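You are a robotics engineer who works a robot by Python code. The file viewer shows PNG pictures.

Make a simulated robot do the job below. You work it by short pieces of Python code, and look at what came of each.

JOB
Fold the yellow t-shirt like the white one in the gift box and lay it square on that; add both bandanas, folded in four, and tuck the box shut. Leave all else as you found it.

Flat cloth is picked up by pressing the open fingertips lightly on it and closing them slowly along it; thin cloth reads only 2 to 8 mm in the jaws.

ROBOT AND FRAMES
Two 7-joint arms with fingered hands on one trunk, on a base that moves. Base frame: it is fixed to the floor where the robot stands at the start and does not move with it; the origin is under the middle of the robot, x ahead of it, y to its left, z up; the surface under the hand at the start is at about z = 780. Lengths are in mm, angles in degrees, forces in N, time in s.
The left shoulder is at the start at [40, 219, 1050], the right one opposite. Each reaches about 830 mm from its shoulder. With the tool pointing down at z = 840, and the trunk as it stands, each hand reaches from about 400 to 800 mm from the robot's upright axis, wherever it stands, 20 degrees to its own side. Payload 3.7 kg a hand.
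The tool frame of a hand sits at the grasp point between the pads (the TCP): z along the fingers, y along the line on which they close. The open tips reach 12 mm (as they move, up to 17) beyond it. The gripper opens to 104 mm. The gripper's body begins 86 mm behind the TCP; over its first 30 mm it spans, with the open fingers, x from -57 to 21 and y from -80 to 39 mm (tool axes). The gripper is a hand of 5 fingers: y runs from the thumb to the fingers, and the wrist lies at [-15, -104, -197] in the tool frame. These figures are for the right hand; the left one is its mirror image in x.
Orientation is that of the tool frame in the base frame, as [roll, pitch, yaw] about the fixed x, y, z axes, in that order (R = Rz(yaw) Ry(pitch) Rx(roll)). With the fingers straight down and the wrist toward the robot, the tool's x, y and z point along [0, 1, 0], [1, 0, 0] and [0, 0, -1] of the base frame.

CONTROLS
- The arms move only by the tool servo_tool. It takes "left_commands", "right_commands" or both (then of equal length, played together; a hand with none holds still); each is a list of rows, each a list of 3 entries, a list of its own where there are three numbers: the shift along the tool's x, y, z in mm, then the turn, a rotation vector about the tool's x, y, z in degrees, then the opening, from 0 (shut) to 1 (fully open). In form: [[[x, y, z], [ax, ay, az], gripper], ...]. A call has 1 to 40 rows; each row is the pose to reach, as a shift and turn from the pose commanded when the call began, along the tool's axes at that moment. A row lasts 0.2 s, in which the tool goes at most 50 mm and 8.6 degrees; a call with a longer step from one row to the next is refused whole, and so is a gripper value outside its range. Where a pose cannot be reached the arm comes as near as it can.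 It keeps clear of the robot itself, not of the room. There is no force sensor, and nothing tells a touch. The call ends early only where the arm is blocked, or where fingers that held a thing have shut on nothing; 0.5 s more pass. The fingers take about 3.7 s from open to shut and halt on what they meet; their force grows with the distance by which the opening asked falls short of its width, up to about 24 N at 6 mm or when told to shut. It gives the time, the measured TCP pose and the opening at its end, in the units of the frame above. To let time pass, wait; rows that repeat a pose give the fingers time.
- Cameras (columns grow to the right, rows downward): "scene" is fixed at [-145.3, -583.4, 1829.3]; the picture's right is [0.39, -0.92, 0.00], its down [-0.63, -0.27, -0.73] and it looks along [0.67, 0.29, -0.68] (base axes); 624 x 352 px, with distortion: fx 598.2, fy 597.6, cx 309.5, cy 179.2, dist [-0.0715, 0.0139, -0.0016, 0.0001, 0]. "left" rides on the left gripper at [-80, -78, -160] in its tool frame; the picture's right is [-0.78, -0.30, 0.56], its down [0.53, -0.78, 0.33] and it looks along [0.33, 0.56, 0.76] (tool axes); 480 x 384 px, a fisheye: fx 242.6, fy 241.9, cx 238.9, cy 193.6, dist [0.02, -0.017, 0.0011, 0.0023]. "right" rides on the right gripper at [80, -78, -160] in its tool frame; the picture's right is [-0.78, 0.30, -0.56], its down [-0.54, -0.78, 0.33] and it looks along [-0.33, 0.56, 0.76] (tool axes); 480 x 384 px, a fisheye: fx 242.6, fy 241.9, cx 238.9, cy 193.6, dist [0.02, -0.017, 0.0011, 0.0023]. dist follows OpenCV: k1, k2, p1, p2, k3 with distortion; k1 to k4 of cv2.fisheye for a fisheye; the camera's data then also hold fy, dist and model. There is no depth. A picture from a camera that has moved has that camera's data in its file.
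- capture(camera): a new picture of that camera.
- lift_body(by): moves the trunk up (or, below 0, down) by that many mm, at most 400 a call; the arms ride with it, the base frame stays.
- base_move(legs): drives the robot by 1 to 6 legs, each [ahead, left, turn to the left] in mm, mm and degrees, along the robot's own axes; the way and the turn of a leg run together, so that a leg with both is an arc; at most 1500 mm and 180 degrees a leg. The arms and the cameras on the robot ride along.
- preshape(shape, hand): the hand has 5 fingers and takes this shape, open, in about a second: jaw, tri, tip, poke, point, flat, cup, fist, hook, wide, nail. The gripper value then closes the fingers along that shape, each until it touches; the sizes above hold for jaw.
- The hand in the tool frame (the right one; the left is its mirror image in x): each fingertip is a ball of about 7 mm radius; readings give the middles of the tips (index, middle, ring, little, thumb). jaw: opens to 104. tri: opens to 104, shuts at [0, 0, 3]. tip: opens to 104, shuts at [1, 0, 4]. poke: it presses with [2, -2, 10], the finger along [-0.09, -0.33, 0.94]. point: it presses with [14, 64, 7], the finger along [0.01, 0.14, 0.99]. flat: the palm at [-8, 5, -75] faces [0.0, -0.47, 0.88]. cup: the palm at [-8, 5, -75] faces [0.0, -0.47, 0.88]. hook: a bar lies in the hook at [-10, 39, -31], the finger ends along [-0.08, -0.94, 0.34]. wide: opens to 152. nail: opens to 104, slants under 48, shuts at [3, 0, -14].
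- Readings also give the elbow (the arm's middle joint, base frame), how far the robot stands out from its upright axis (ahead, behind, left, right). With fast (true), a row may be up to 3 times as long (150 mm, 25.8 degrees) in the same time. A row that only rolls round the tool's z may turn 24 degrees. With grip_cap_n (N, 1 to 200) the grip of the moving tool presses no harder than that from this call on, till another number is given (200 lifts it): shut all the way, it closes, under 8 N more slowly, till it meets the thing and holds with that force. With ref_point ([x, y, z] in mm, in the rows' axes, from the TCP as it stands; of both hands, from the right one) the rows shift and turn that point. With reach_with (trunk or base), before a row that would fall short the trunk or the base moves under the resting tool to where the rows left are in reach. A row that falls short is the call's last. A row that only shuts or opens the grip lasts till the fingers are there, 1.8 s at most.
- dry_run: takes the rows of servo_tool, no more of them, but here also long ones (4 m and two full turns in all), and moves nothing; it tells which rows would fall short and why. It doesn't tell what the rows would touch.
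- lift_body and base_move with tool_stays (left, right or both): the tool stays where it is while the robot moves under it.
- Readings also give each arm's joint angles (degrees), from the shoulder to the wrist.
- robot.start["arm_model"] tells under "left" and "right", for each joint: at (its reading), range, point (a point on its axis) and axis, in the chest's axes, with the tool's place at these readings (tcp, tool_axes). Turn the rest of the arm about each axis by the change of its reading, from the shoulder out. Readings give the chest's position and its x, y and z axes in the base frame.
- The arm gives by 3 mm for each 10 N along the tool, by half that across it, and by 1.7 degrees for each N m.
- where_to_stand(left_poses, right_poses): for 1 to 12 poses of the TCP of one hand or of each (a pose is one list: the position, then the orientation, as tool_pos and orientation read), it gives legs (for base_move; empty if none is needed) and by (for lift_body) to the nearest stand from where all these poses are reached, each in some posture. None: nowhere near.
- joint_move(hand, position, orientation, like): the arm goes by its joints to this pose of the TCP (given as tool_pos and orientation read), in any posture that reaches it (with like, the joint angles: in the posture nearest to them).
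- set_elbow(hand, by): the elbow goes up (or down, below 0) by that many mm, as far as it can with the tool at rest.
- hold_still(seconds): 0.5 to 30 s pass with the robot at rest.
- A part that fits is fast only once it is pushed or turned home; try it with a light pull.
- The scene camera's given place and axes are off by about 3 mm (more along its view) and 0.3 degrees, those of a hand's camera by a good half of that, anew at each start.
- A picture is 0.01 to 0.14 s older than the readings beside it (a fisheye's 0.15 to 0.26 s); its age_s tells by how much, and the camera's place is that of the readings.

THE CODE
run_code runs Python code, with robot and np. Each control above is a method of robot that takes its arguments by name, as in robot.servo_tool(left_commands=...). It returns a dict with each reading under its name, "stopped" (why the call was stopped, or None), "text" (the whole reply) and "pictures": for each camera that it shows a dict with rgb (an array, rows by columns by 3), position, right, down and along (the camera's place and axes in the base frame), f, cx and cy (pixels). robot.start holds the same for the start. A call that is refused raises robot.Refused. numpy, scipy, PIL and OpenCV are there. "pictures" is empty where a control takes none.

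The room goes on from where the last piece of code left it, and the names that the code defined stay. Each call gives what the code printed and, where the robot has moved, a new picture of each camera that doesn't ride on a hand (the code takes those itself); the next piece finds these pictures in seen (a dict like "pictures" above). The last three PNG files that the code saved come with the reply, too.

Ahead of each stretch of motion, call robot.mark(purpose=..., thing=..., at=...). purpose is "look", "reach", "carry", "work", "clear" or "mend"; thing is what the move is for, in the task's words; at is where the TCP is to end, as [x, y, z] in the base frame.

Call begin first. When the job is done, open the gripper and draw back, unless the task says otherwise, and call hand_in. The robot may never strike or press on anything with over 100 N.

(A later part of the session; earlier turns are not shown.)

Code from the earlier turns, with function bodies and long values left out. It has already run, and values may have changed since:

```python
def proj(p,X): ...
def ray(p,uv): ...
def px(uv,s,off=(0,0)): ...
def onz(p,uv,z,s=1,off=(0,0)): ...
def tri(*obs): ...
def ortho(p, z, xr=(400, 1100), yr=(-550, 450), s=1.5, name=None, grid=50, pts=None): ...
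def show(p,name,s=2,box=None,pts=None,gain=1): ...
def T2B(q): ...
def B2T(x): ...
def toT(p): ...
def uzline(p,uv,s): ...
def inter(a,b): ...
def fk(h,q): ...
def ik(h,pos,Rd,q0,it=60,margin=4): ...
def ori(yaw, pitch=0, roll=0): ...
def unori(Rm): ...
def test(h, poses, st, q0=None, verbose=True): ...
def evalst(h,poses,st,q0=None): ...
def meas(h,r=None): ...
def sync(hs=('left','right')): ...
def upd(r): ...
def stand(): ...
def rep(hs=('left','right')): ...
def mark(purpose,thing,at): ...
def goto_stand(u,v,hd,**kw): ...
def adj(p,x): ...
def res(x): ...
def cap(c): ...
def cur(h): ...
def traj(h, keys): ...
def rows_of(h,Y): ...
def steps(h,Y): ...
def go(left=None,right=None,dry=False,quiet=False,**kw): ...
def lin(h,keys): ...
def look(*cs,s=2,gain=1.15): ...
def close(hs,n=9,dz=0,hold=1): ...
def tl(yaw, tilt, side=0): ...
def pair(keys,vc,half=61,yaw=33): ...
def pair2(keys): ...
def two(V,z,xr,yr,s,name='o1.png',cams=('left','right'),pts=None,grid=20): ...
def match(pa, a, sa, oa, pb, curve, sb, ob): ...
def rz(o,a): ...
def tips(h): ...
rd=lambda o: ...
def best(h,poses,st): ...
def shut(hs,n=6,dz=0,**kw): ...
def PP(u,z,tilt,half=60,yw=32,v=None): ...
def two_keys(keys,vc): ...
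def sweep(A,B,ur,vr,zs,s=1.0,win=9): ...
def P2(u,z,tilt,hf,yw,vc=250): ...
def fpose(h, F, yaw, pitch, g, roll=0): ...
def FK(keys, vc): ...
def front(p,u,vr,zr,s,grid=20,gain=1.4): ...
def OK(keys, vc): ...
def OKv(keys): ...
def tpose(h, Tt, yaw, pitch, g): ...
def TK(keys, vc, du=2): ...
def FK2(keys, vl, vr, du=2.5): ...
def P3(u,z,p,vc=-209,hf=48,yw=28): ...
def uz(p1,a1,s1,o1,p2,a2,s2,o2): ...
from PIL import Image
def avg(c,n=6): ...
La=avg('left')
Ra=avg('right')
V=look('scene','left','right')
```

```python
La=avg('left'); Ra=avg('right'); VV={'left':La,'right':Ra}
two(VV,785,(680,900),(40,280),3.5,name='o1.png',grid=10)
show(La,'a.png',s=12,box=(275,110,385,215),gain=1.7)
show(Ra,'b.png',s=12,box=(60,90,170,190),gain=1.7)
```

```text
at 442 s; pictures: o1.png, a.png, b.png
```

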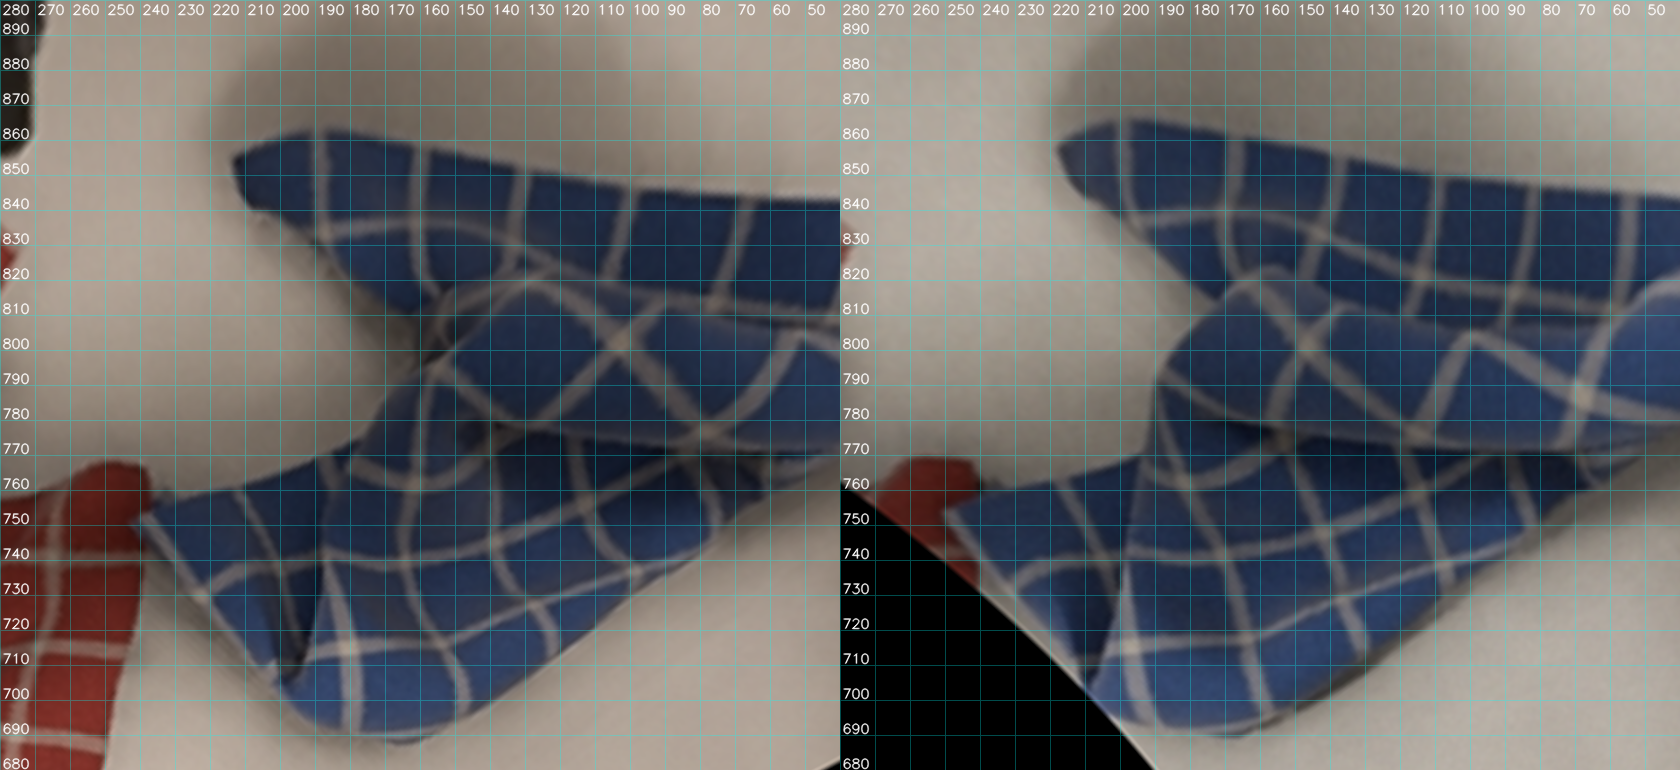

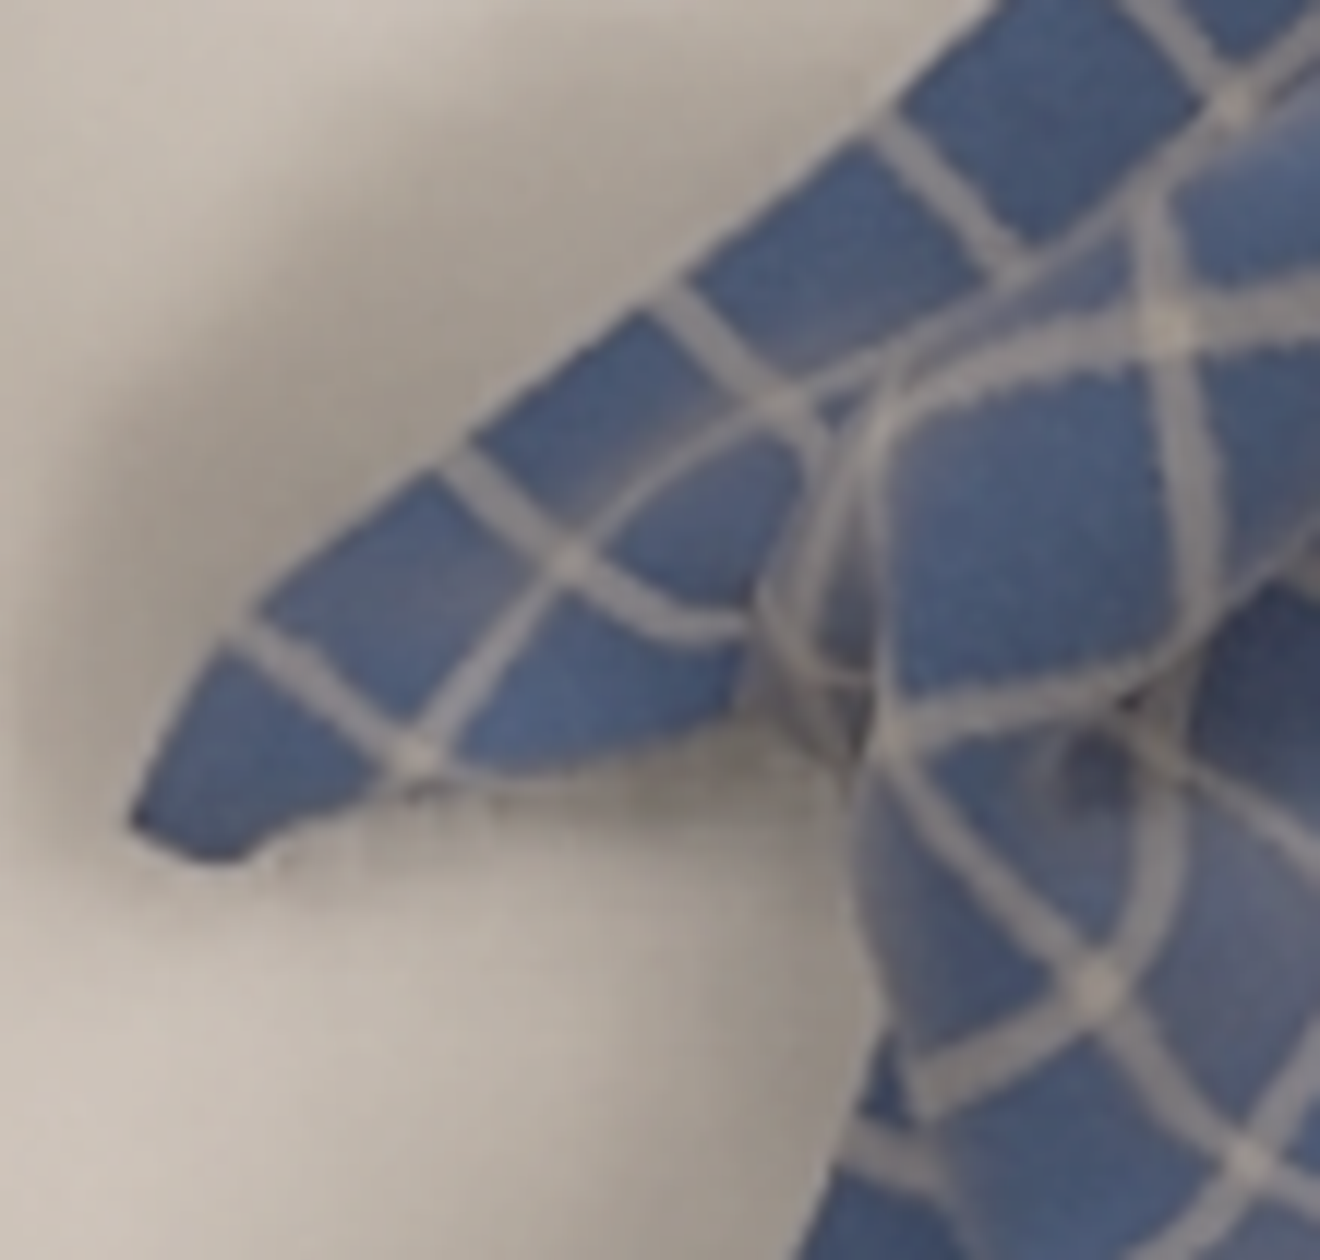

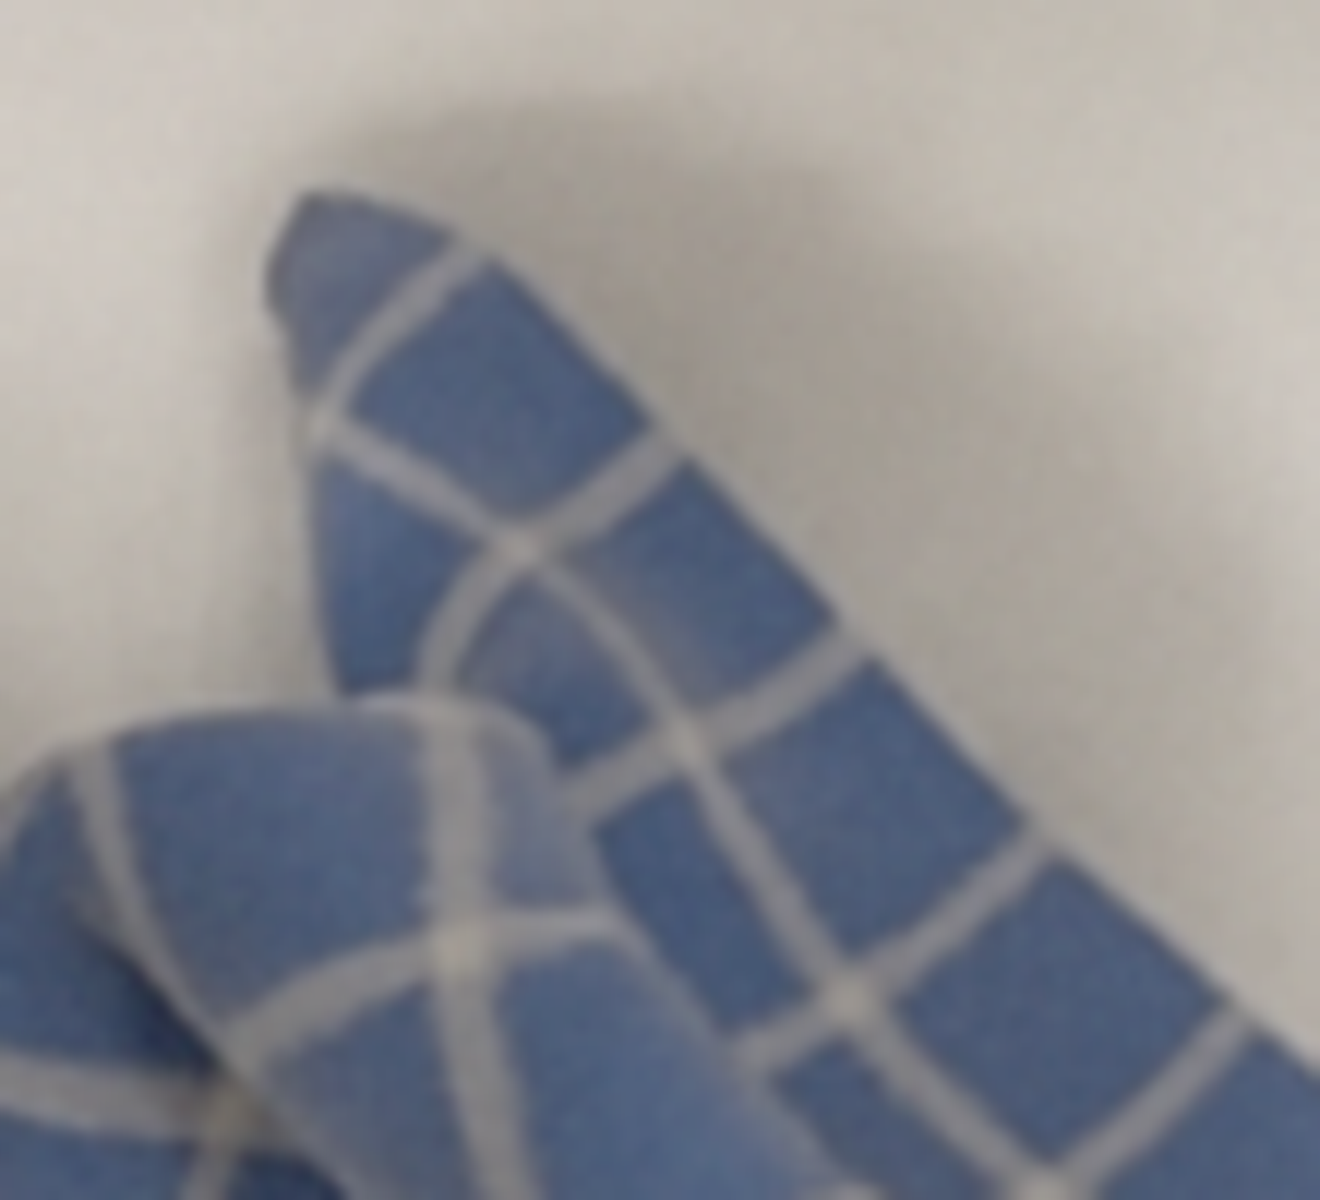

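```python
mark('reach','blue bandana',[836,186,786])
go(left=[(5,[828,198,835,-15,3,0,.36]),(7,[836,187,806,-15,3,0,.36]),(10,[836,186,785.5,-15,3,0,.36])])
print(tips('left'))
V=look('left','right')
two(V,785,(760,900),(120,260),5.5,name='o1.png',grid=10,pts=[tuple(t[:2]) for t in tips('left')])
```

```text
t 443.9 stopped None stand [ 236.6  271.4    0.  1149.1]
  left [835.3 185.6 789.5] [-15.2   2.8   0. ] w 37.3 | meas-cmd [-0.7 -0.4  4. ] q [ 72   0 -94  60  41 -54  62] elb [ 576.  474. 1050.]
  wall 7s
[[857.95083903 174.06862177 787.51529465]
 [863.21402304 189.42592415 786.46545767]
 [867.37780007 205.49642948 790.46068222]
 [873.19667947 220.08100174 802.96311777]
 [809.27193085 192.99377285 784.97510662]]
at 444 s; pictures: scene, left.png, right.png, o1.png
```

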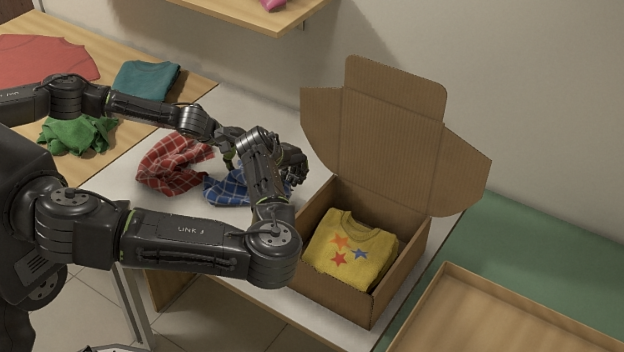

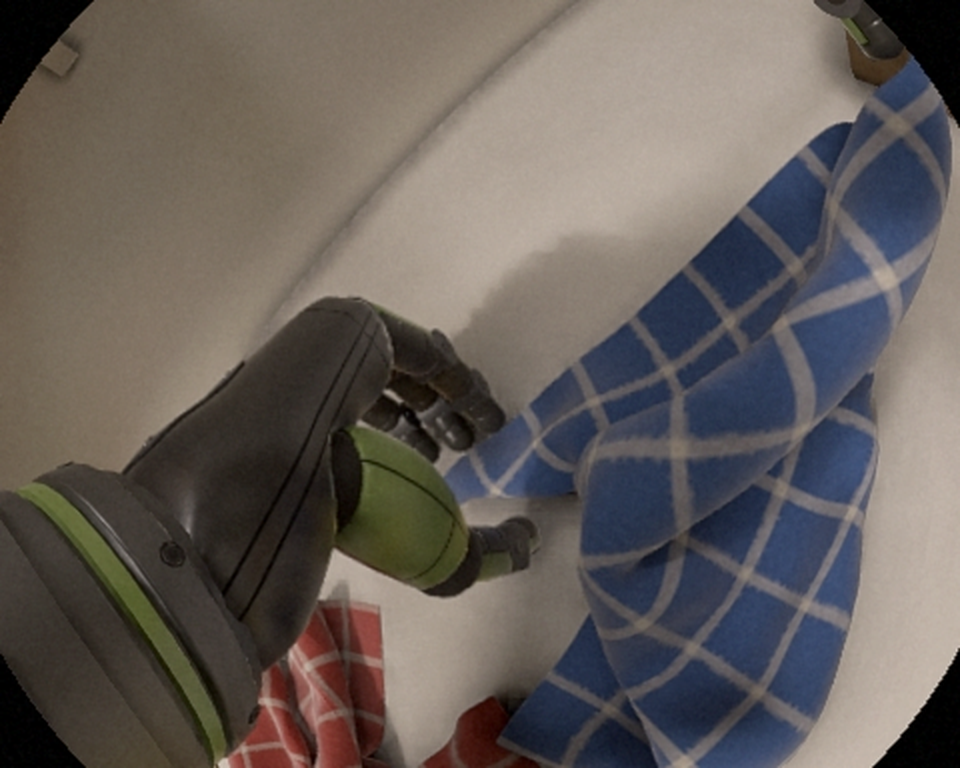

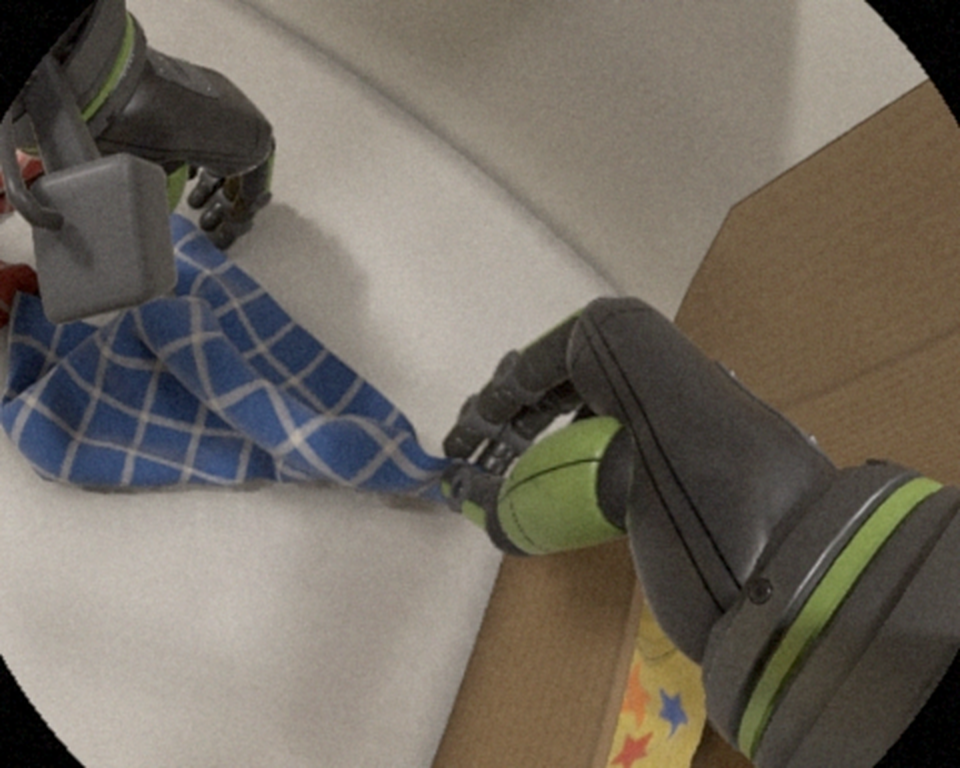

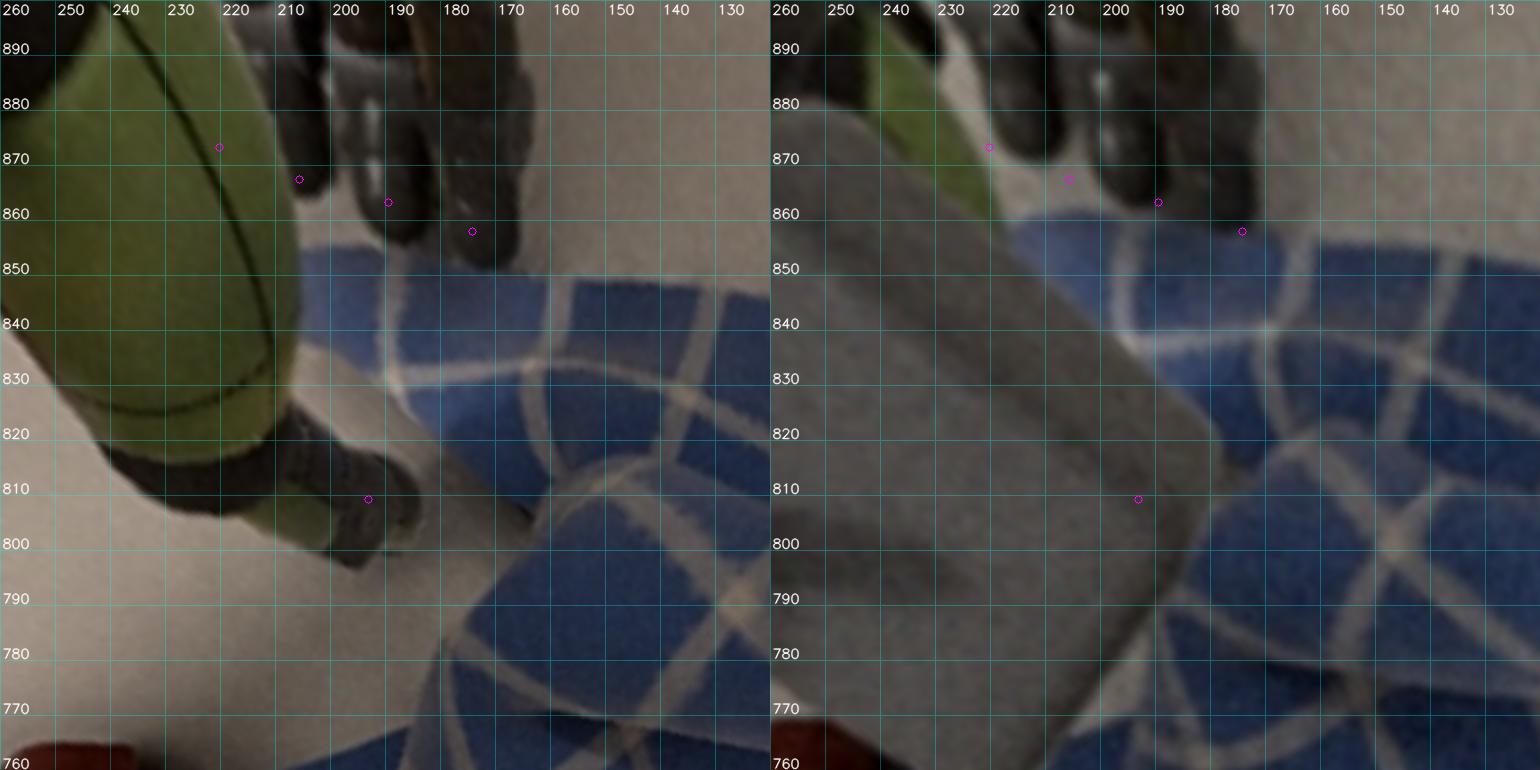

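```python
shut(['left'],8,grip_cap_n=12)
V=look('left','right')
show(V['left'],'a.png',s=10,box=(190,170,320,290),gain=1.7)
```

```text
t 446.4 stopped None stand [ 236.6  271.4    0.  1149. ]
  left [836.2 185.4 786.4] [-15.2   3.    0.1] w 12.2 | meas-cmd [ 0.2 -0.6  0.9] q [ 72   0 -94  60  40 -53  62] elb [ 575.  473. 1049.]
  wall 7s
left [[-5.5, 9.0, 2.0], [10.7, 10.7, 2.7], [27.4, 7.6, -0.1], [42.1, 9.9, -11.5], [-0.7, -5.0, 0.3]]
at 447 s; pictures: scene, left.png, right.png, a.png
```

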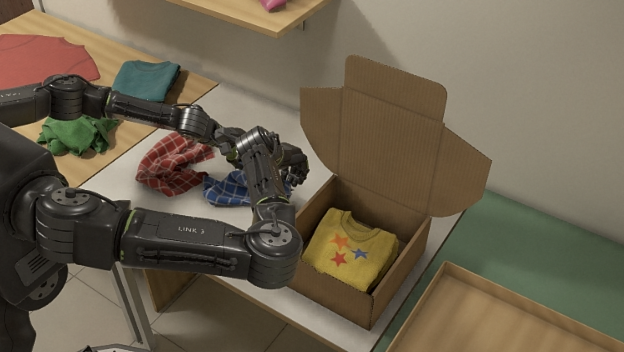

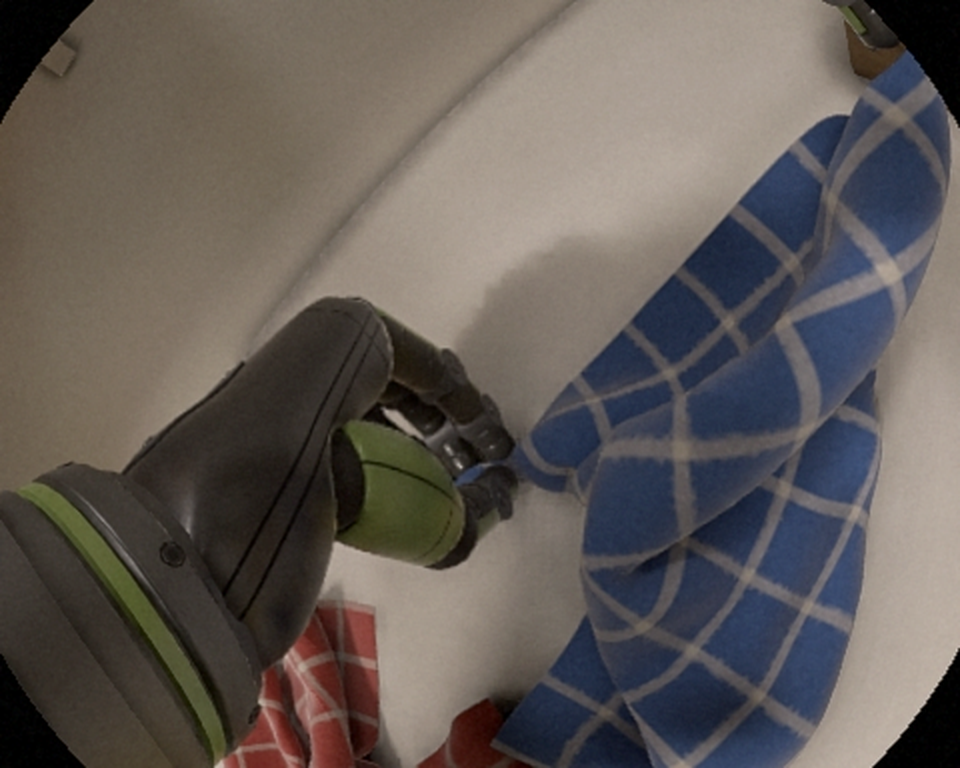

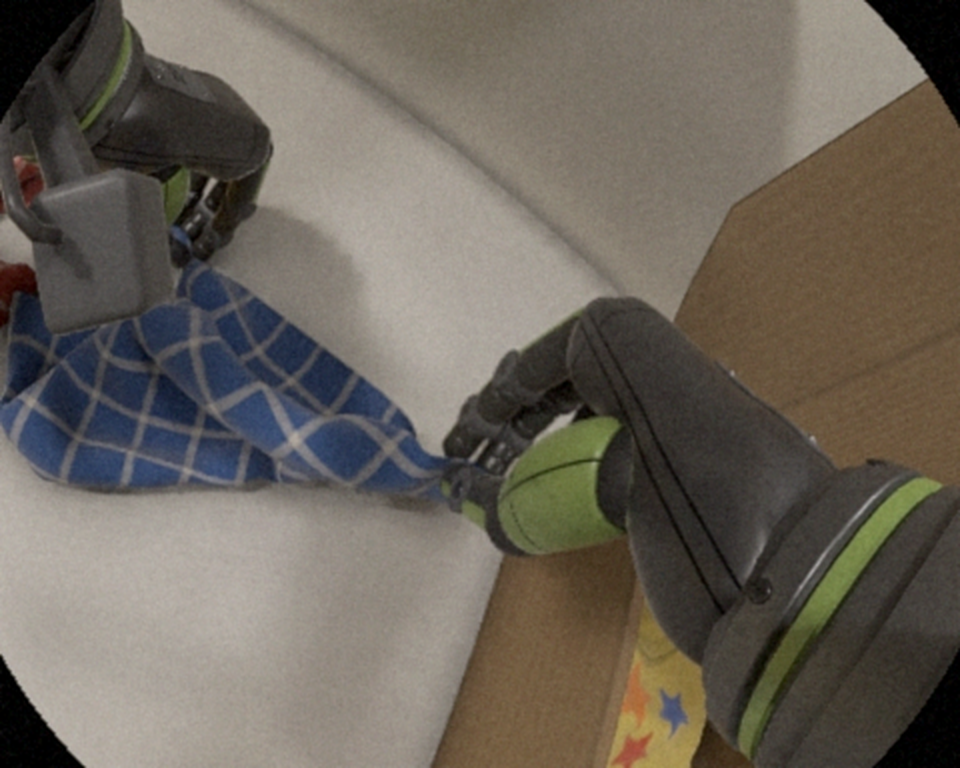

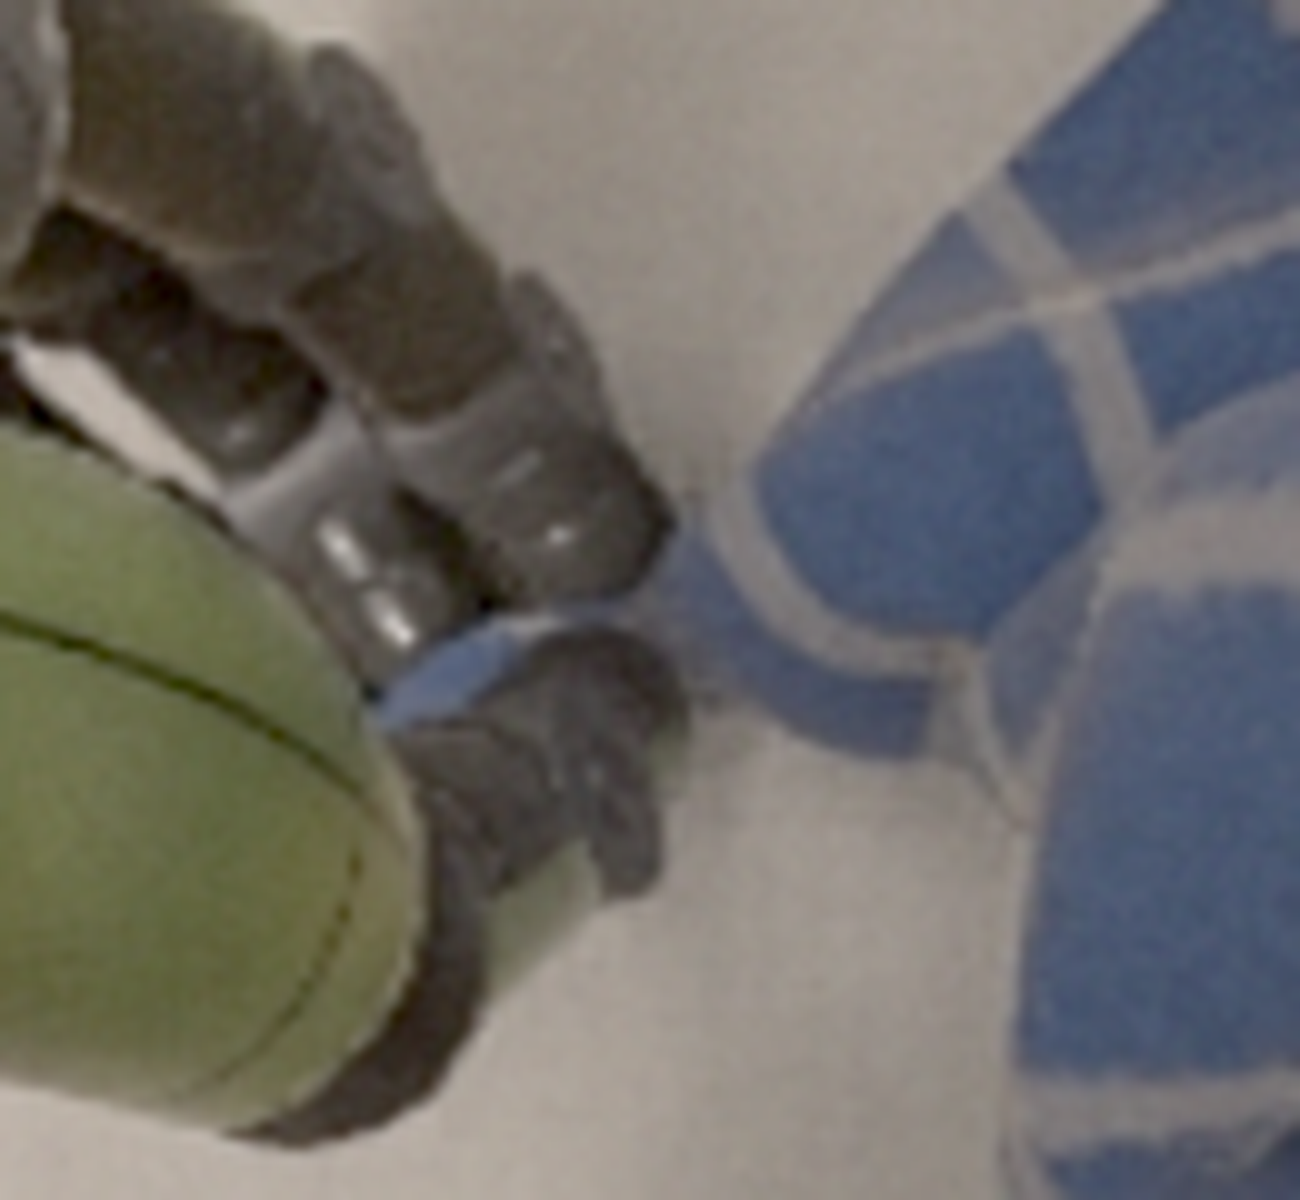

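```python
mark('work','blue bandana',[765,222,1062])
go(left=[(3,[828,188,830,-14,3,0,0]),(8,[790,205,950,-8,3,0,0]),(14,[765,222,1062,-3,3,0,0])],
   right=[(3,[774,8,888,3,3,0,0]),(8,[770,0,960,3,3,0,0]),(14,[765,-6,1062,3,3,0,0])])
V=look('scene','left','right')
```

```text
t 449.7 stopped None stand [ 236.6  271.4    0.  1149. ]
  left [ 764.4  221.3 1061.4] [-2.8  3.3  0.1] w 11.2 | meas-cmd [-0.6 -0.7 -0.6] q [ 97   9 -79  90  57 -92  74] elb [ 588.  524. 1192.]
  right [ 765.    -6.4 1061.9] [ 2.7  2.8 -0.1] w 5.3 | meas-cmd [-0.  -0.4 -0.1] q [ 89  60 -68 107  68 -80  42] elb [ 448. -213. 1154.]
  wall 11s
at 451 s; pictures: scene, scene_z.png, left.png, right.png
```

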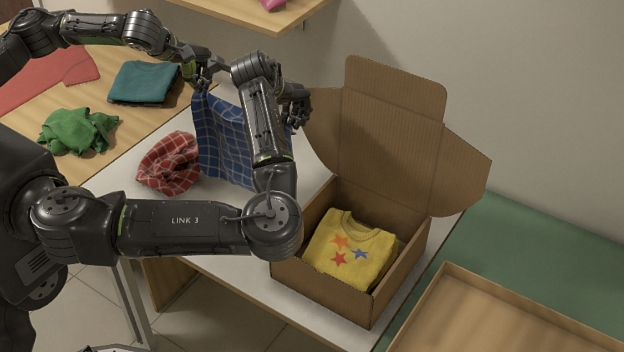

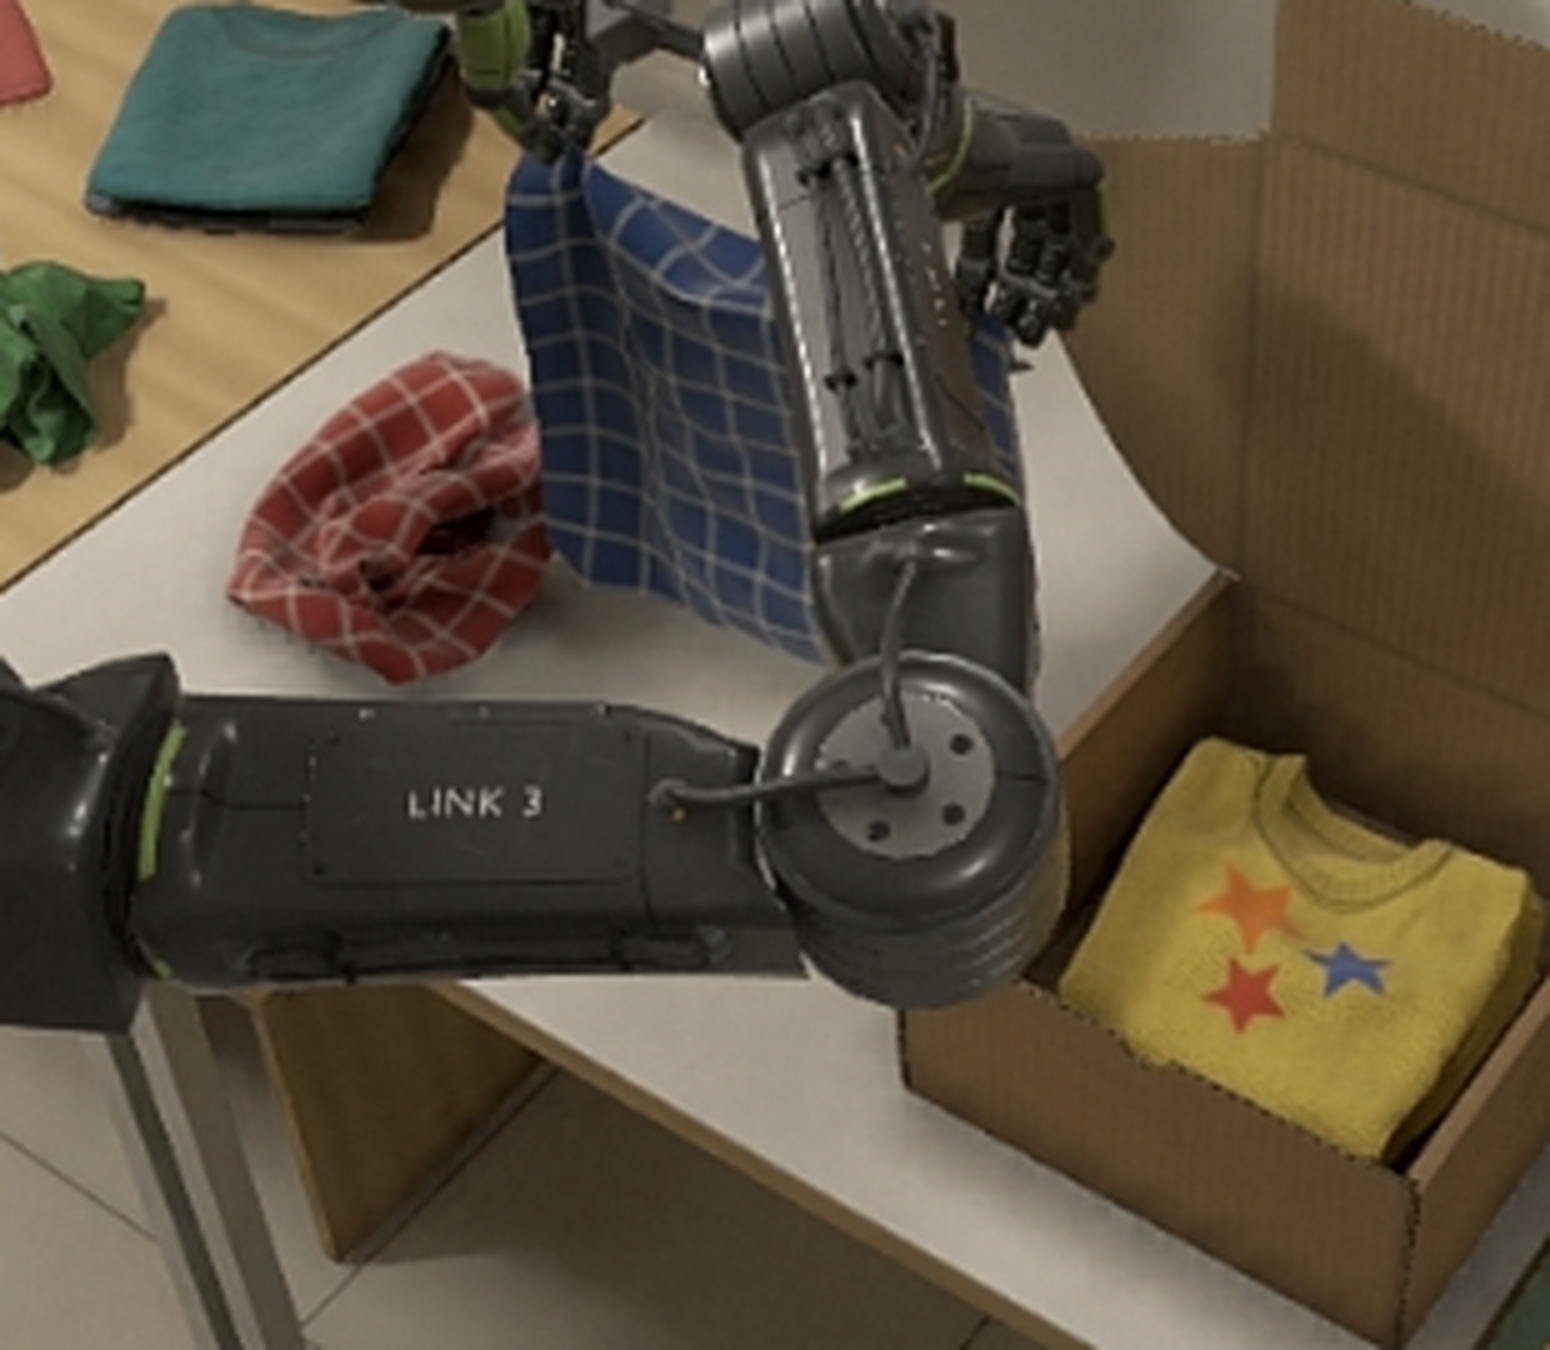

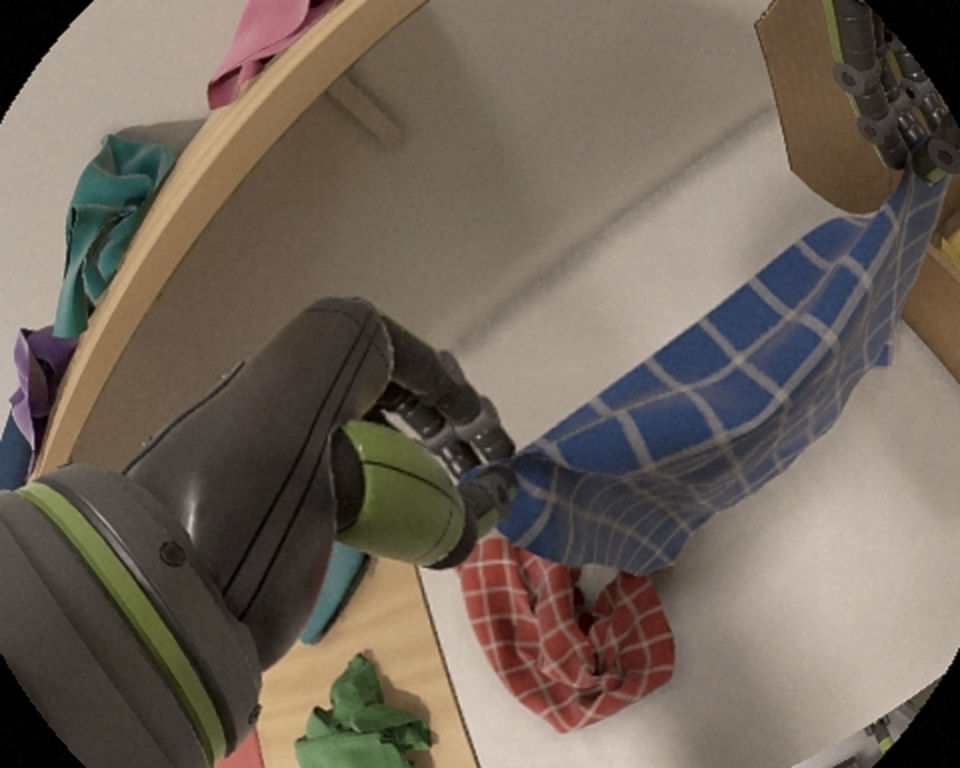

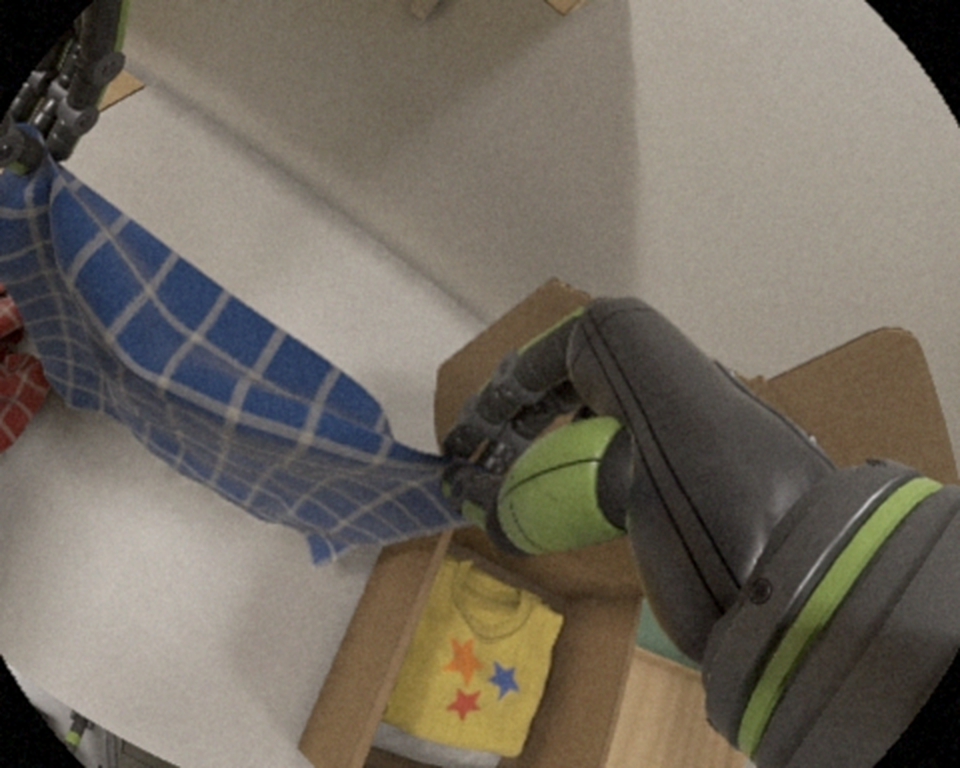

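```python
La=avg('left'); Ra=avg('right'); Sa=avg('scene')
ims=[front(p,765,(-70,290),(760,1100),2) for p in (Sa,La,Ra)]
Image.fromarray(np.hstack(ims)).save('o1.png')
print('d',tri((La,(890,365),2),(Ra,(318,564),2)))
print('a',tri((La,(640,574),2),(Ra,(50,385),2),(Sa,(198,170),1)))
show(La,'a.png',s=8,box=(215,200,385,310),gain=1.6)
show(Ra,'b.png',s=8,box=(110,180,270,300),gain=1.6)
```

```text
d (array([756.6, -21.1, 833.8]), [7.5, 7.5])
a (array([744.6, 245.3, 815.2]), [1.6, 1.9, 3.3])
at 452 s; pictures: a.png, b.png
```

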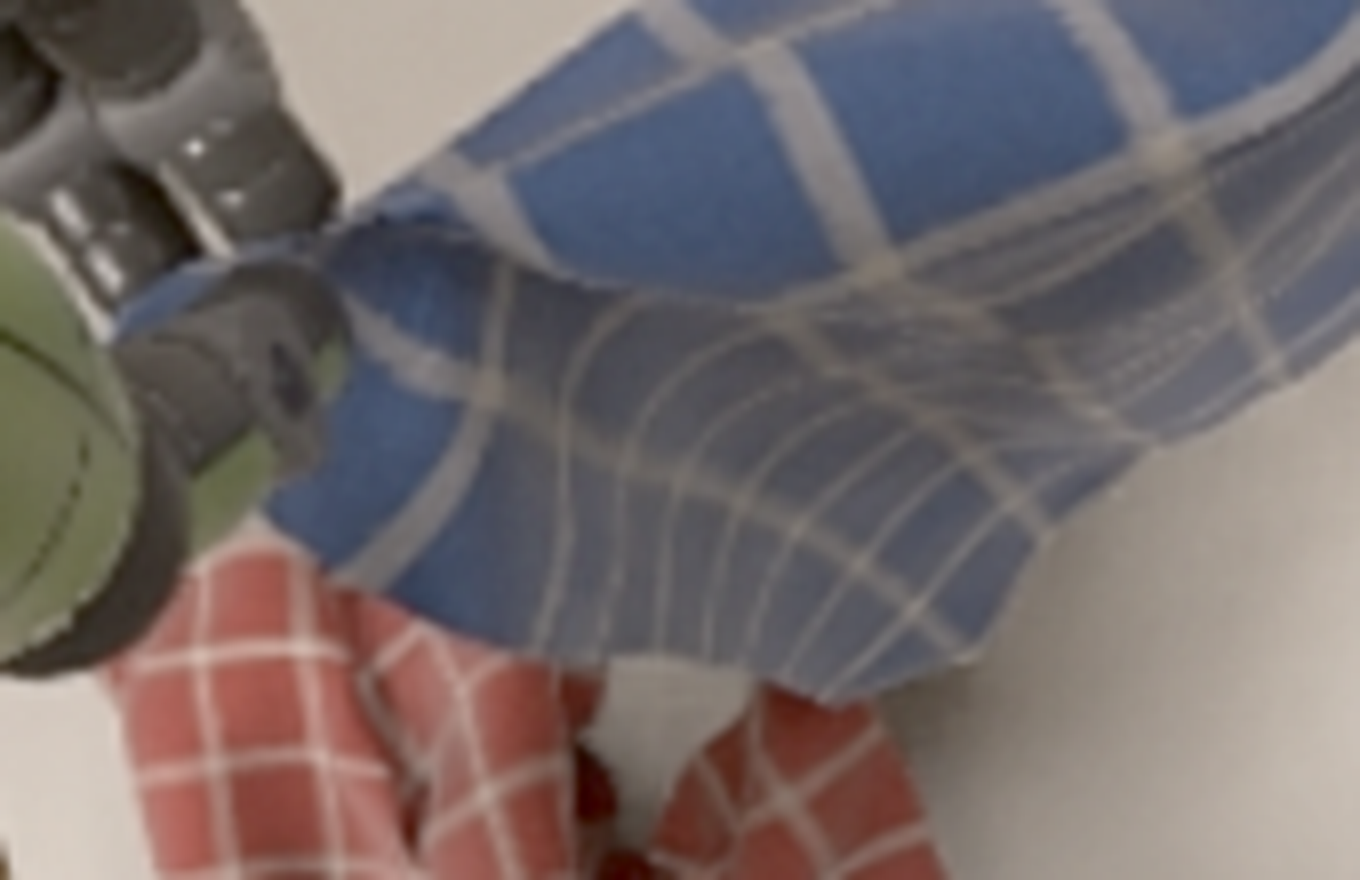

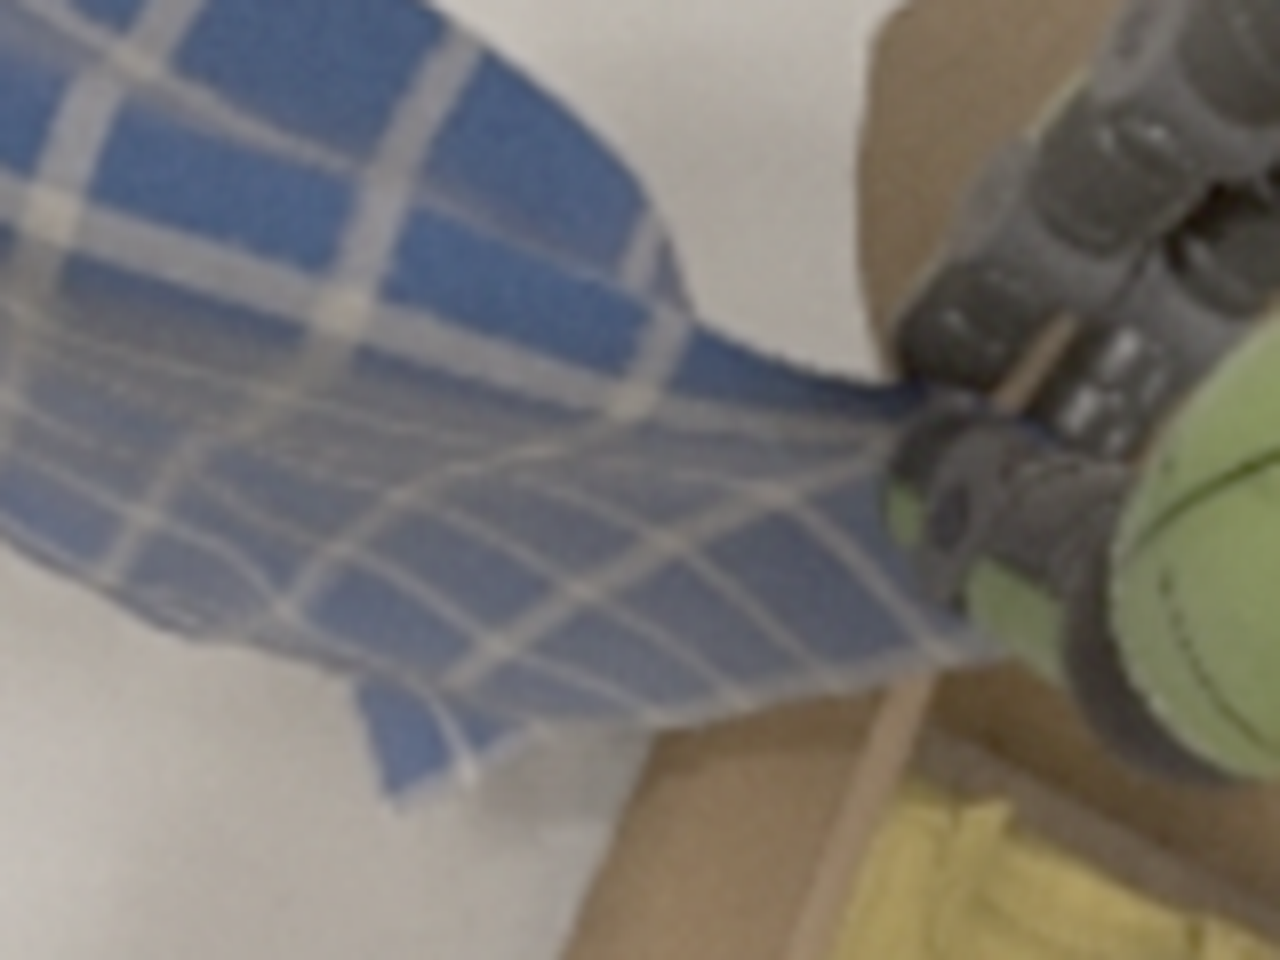

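```python
Image.fromarray(np.hstack(ims)).save('c.png')
show(Sa,'a.png',s=9,box=(180,70,320,210),gain=1.6)
```

```text
at 452 s; pictures: a.png
```

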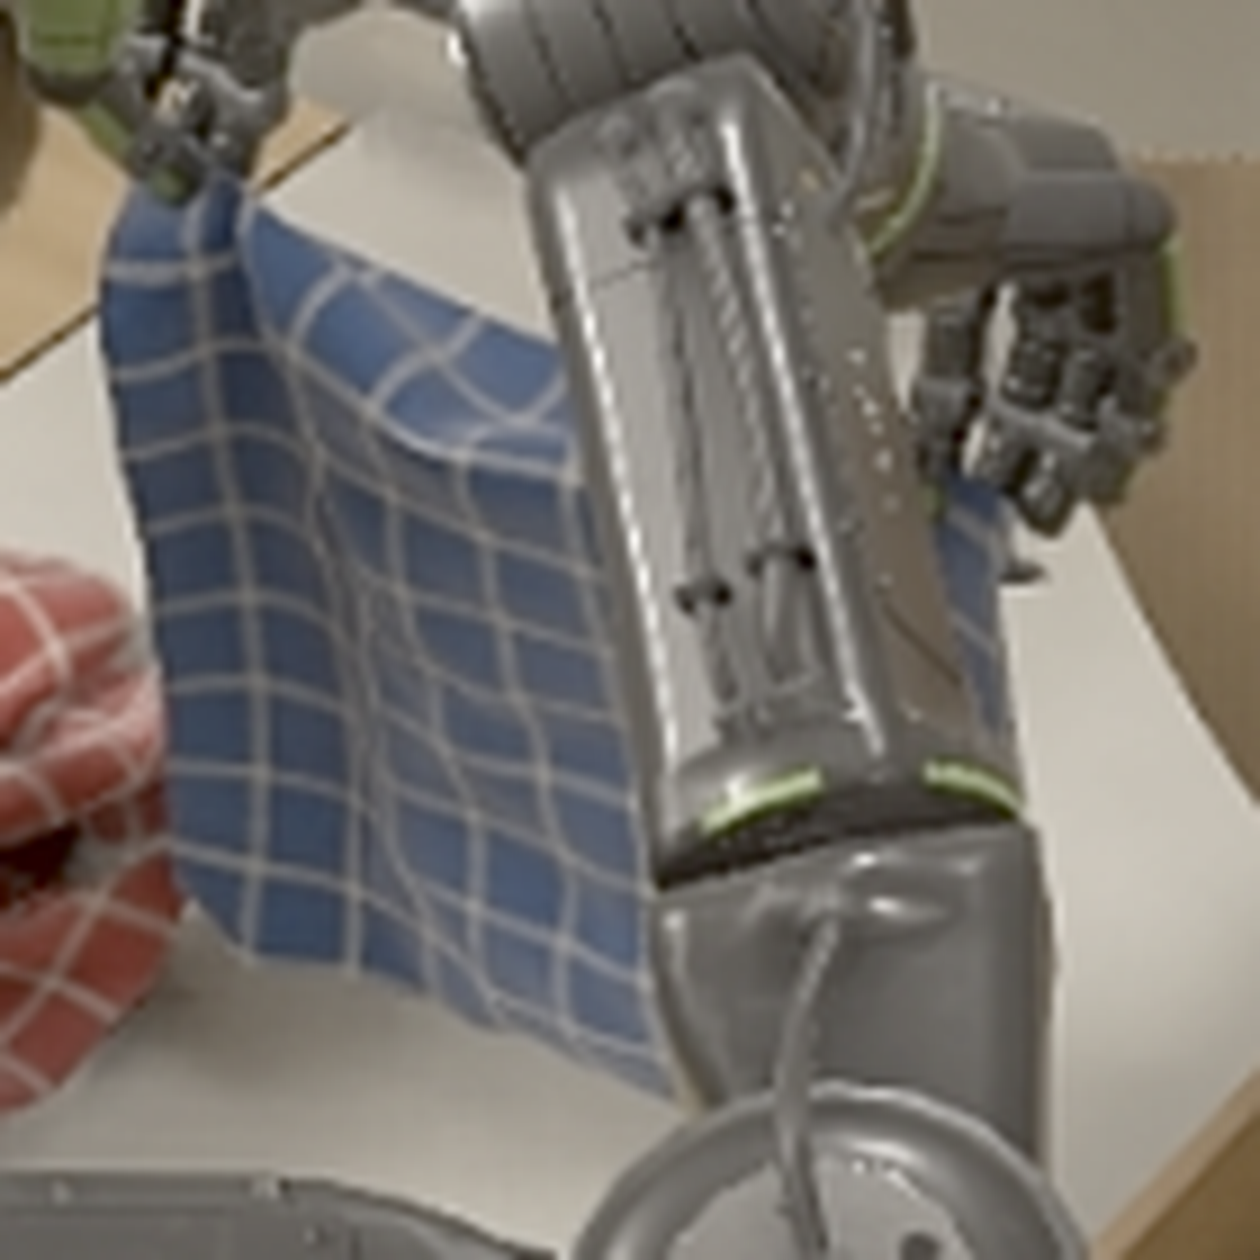

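```python
ims=[front(p,765,(-70,290),(760,1100),1.6) for p in (Sa,La,Ra)]
print([i.shape for i in ims])
Image.fromarray(np.hstack(ims)).save('c.png')
print('d',tri((La,(888,366),2),(Ra,(395,800),8,(110,180))))
```

```text
[(544, 576, 3), (544, 576, 3), (544, 576, 3)]
d (array([760.4, -22.3, 825.3]), [6.2, 6.2])
at 452 s; pictures: c.png
```

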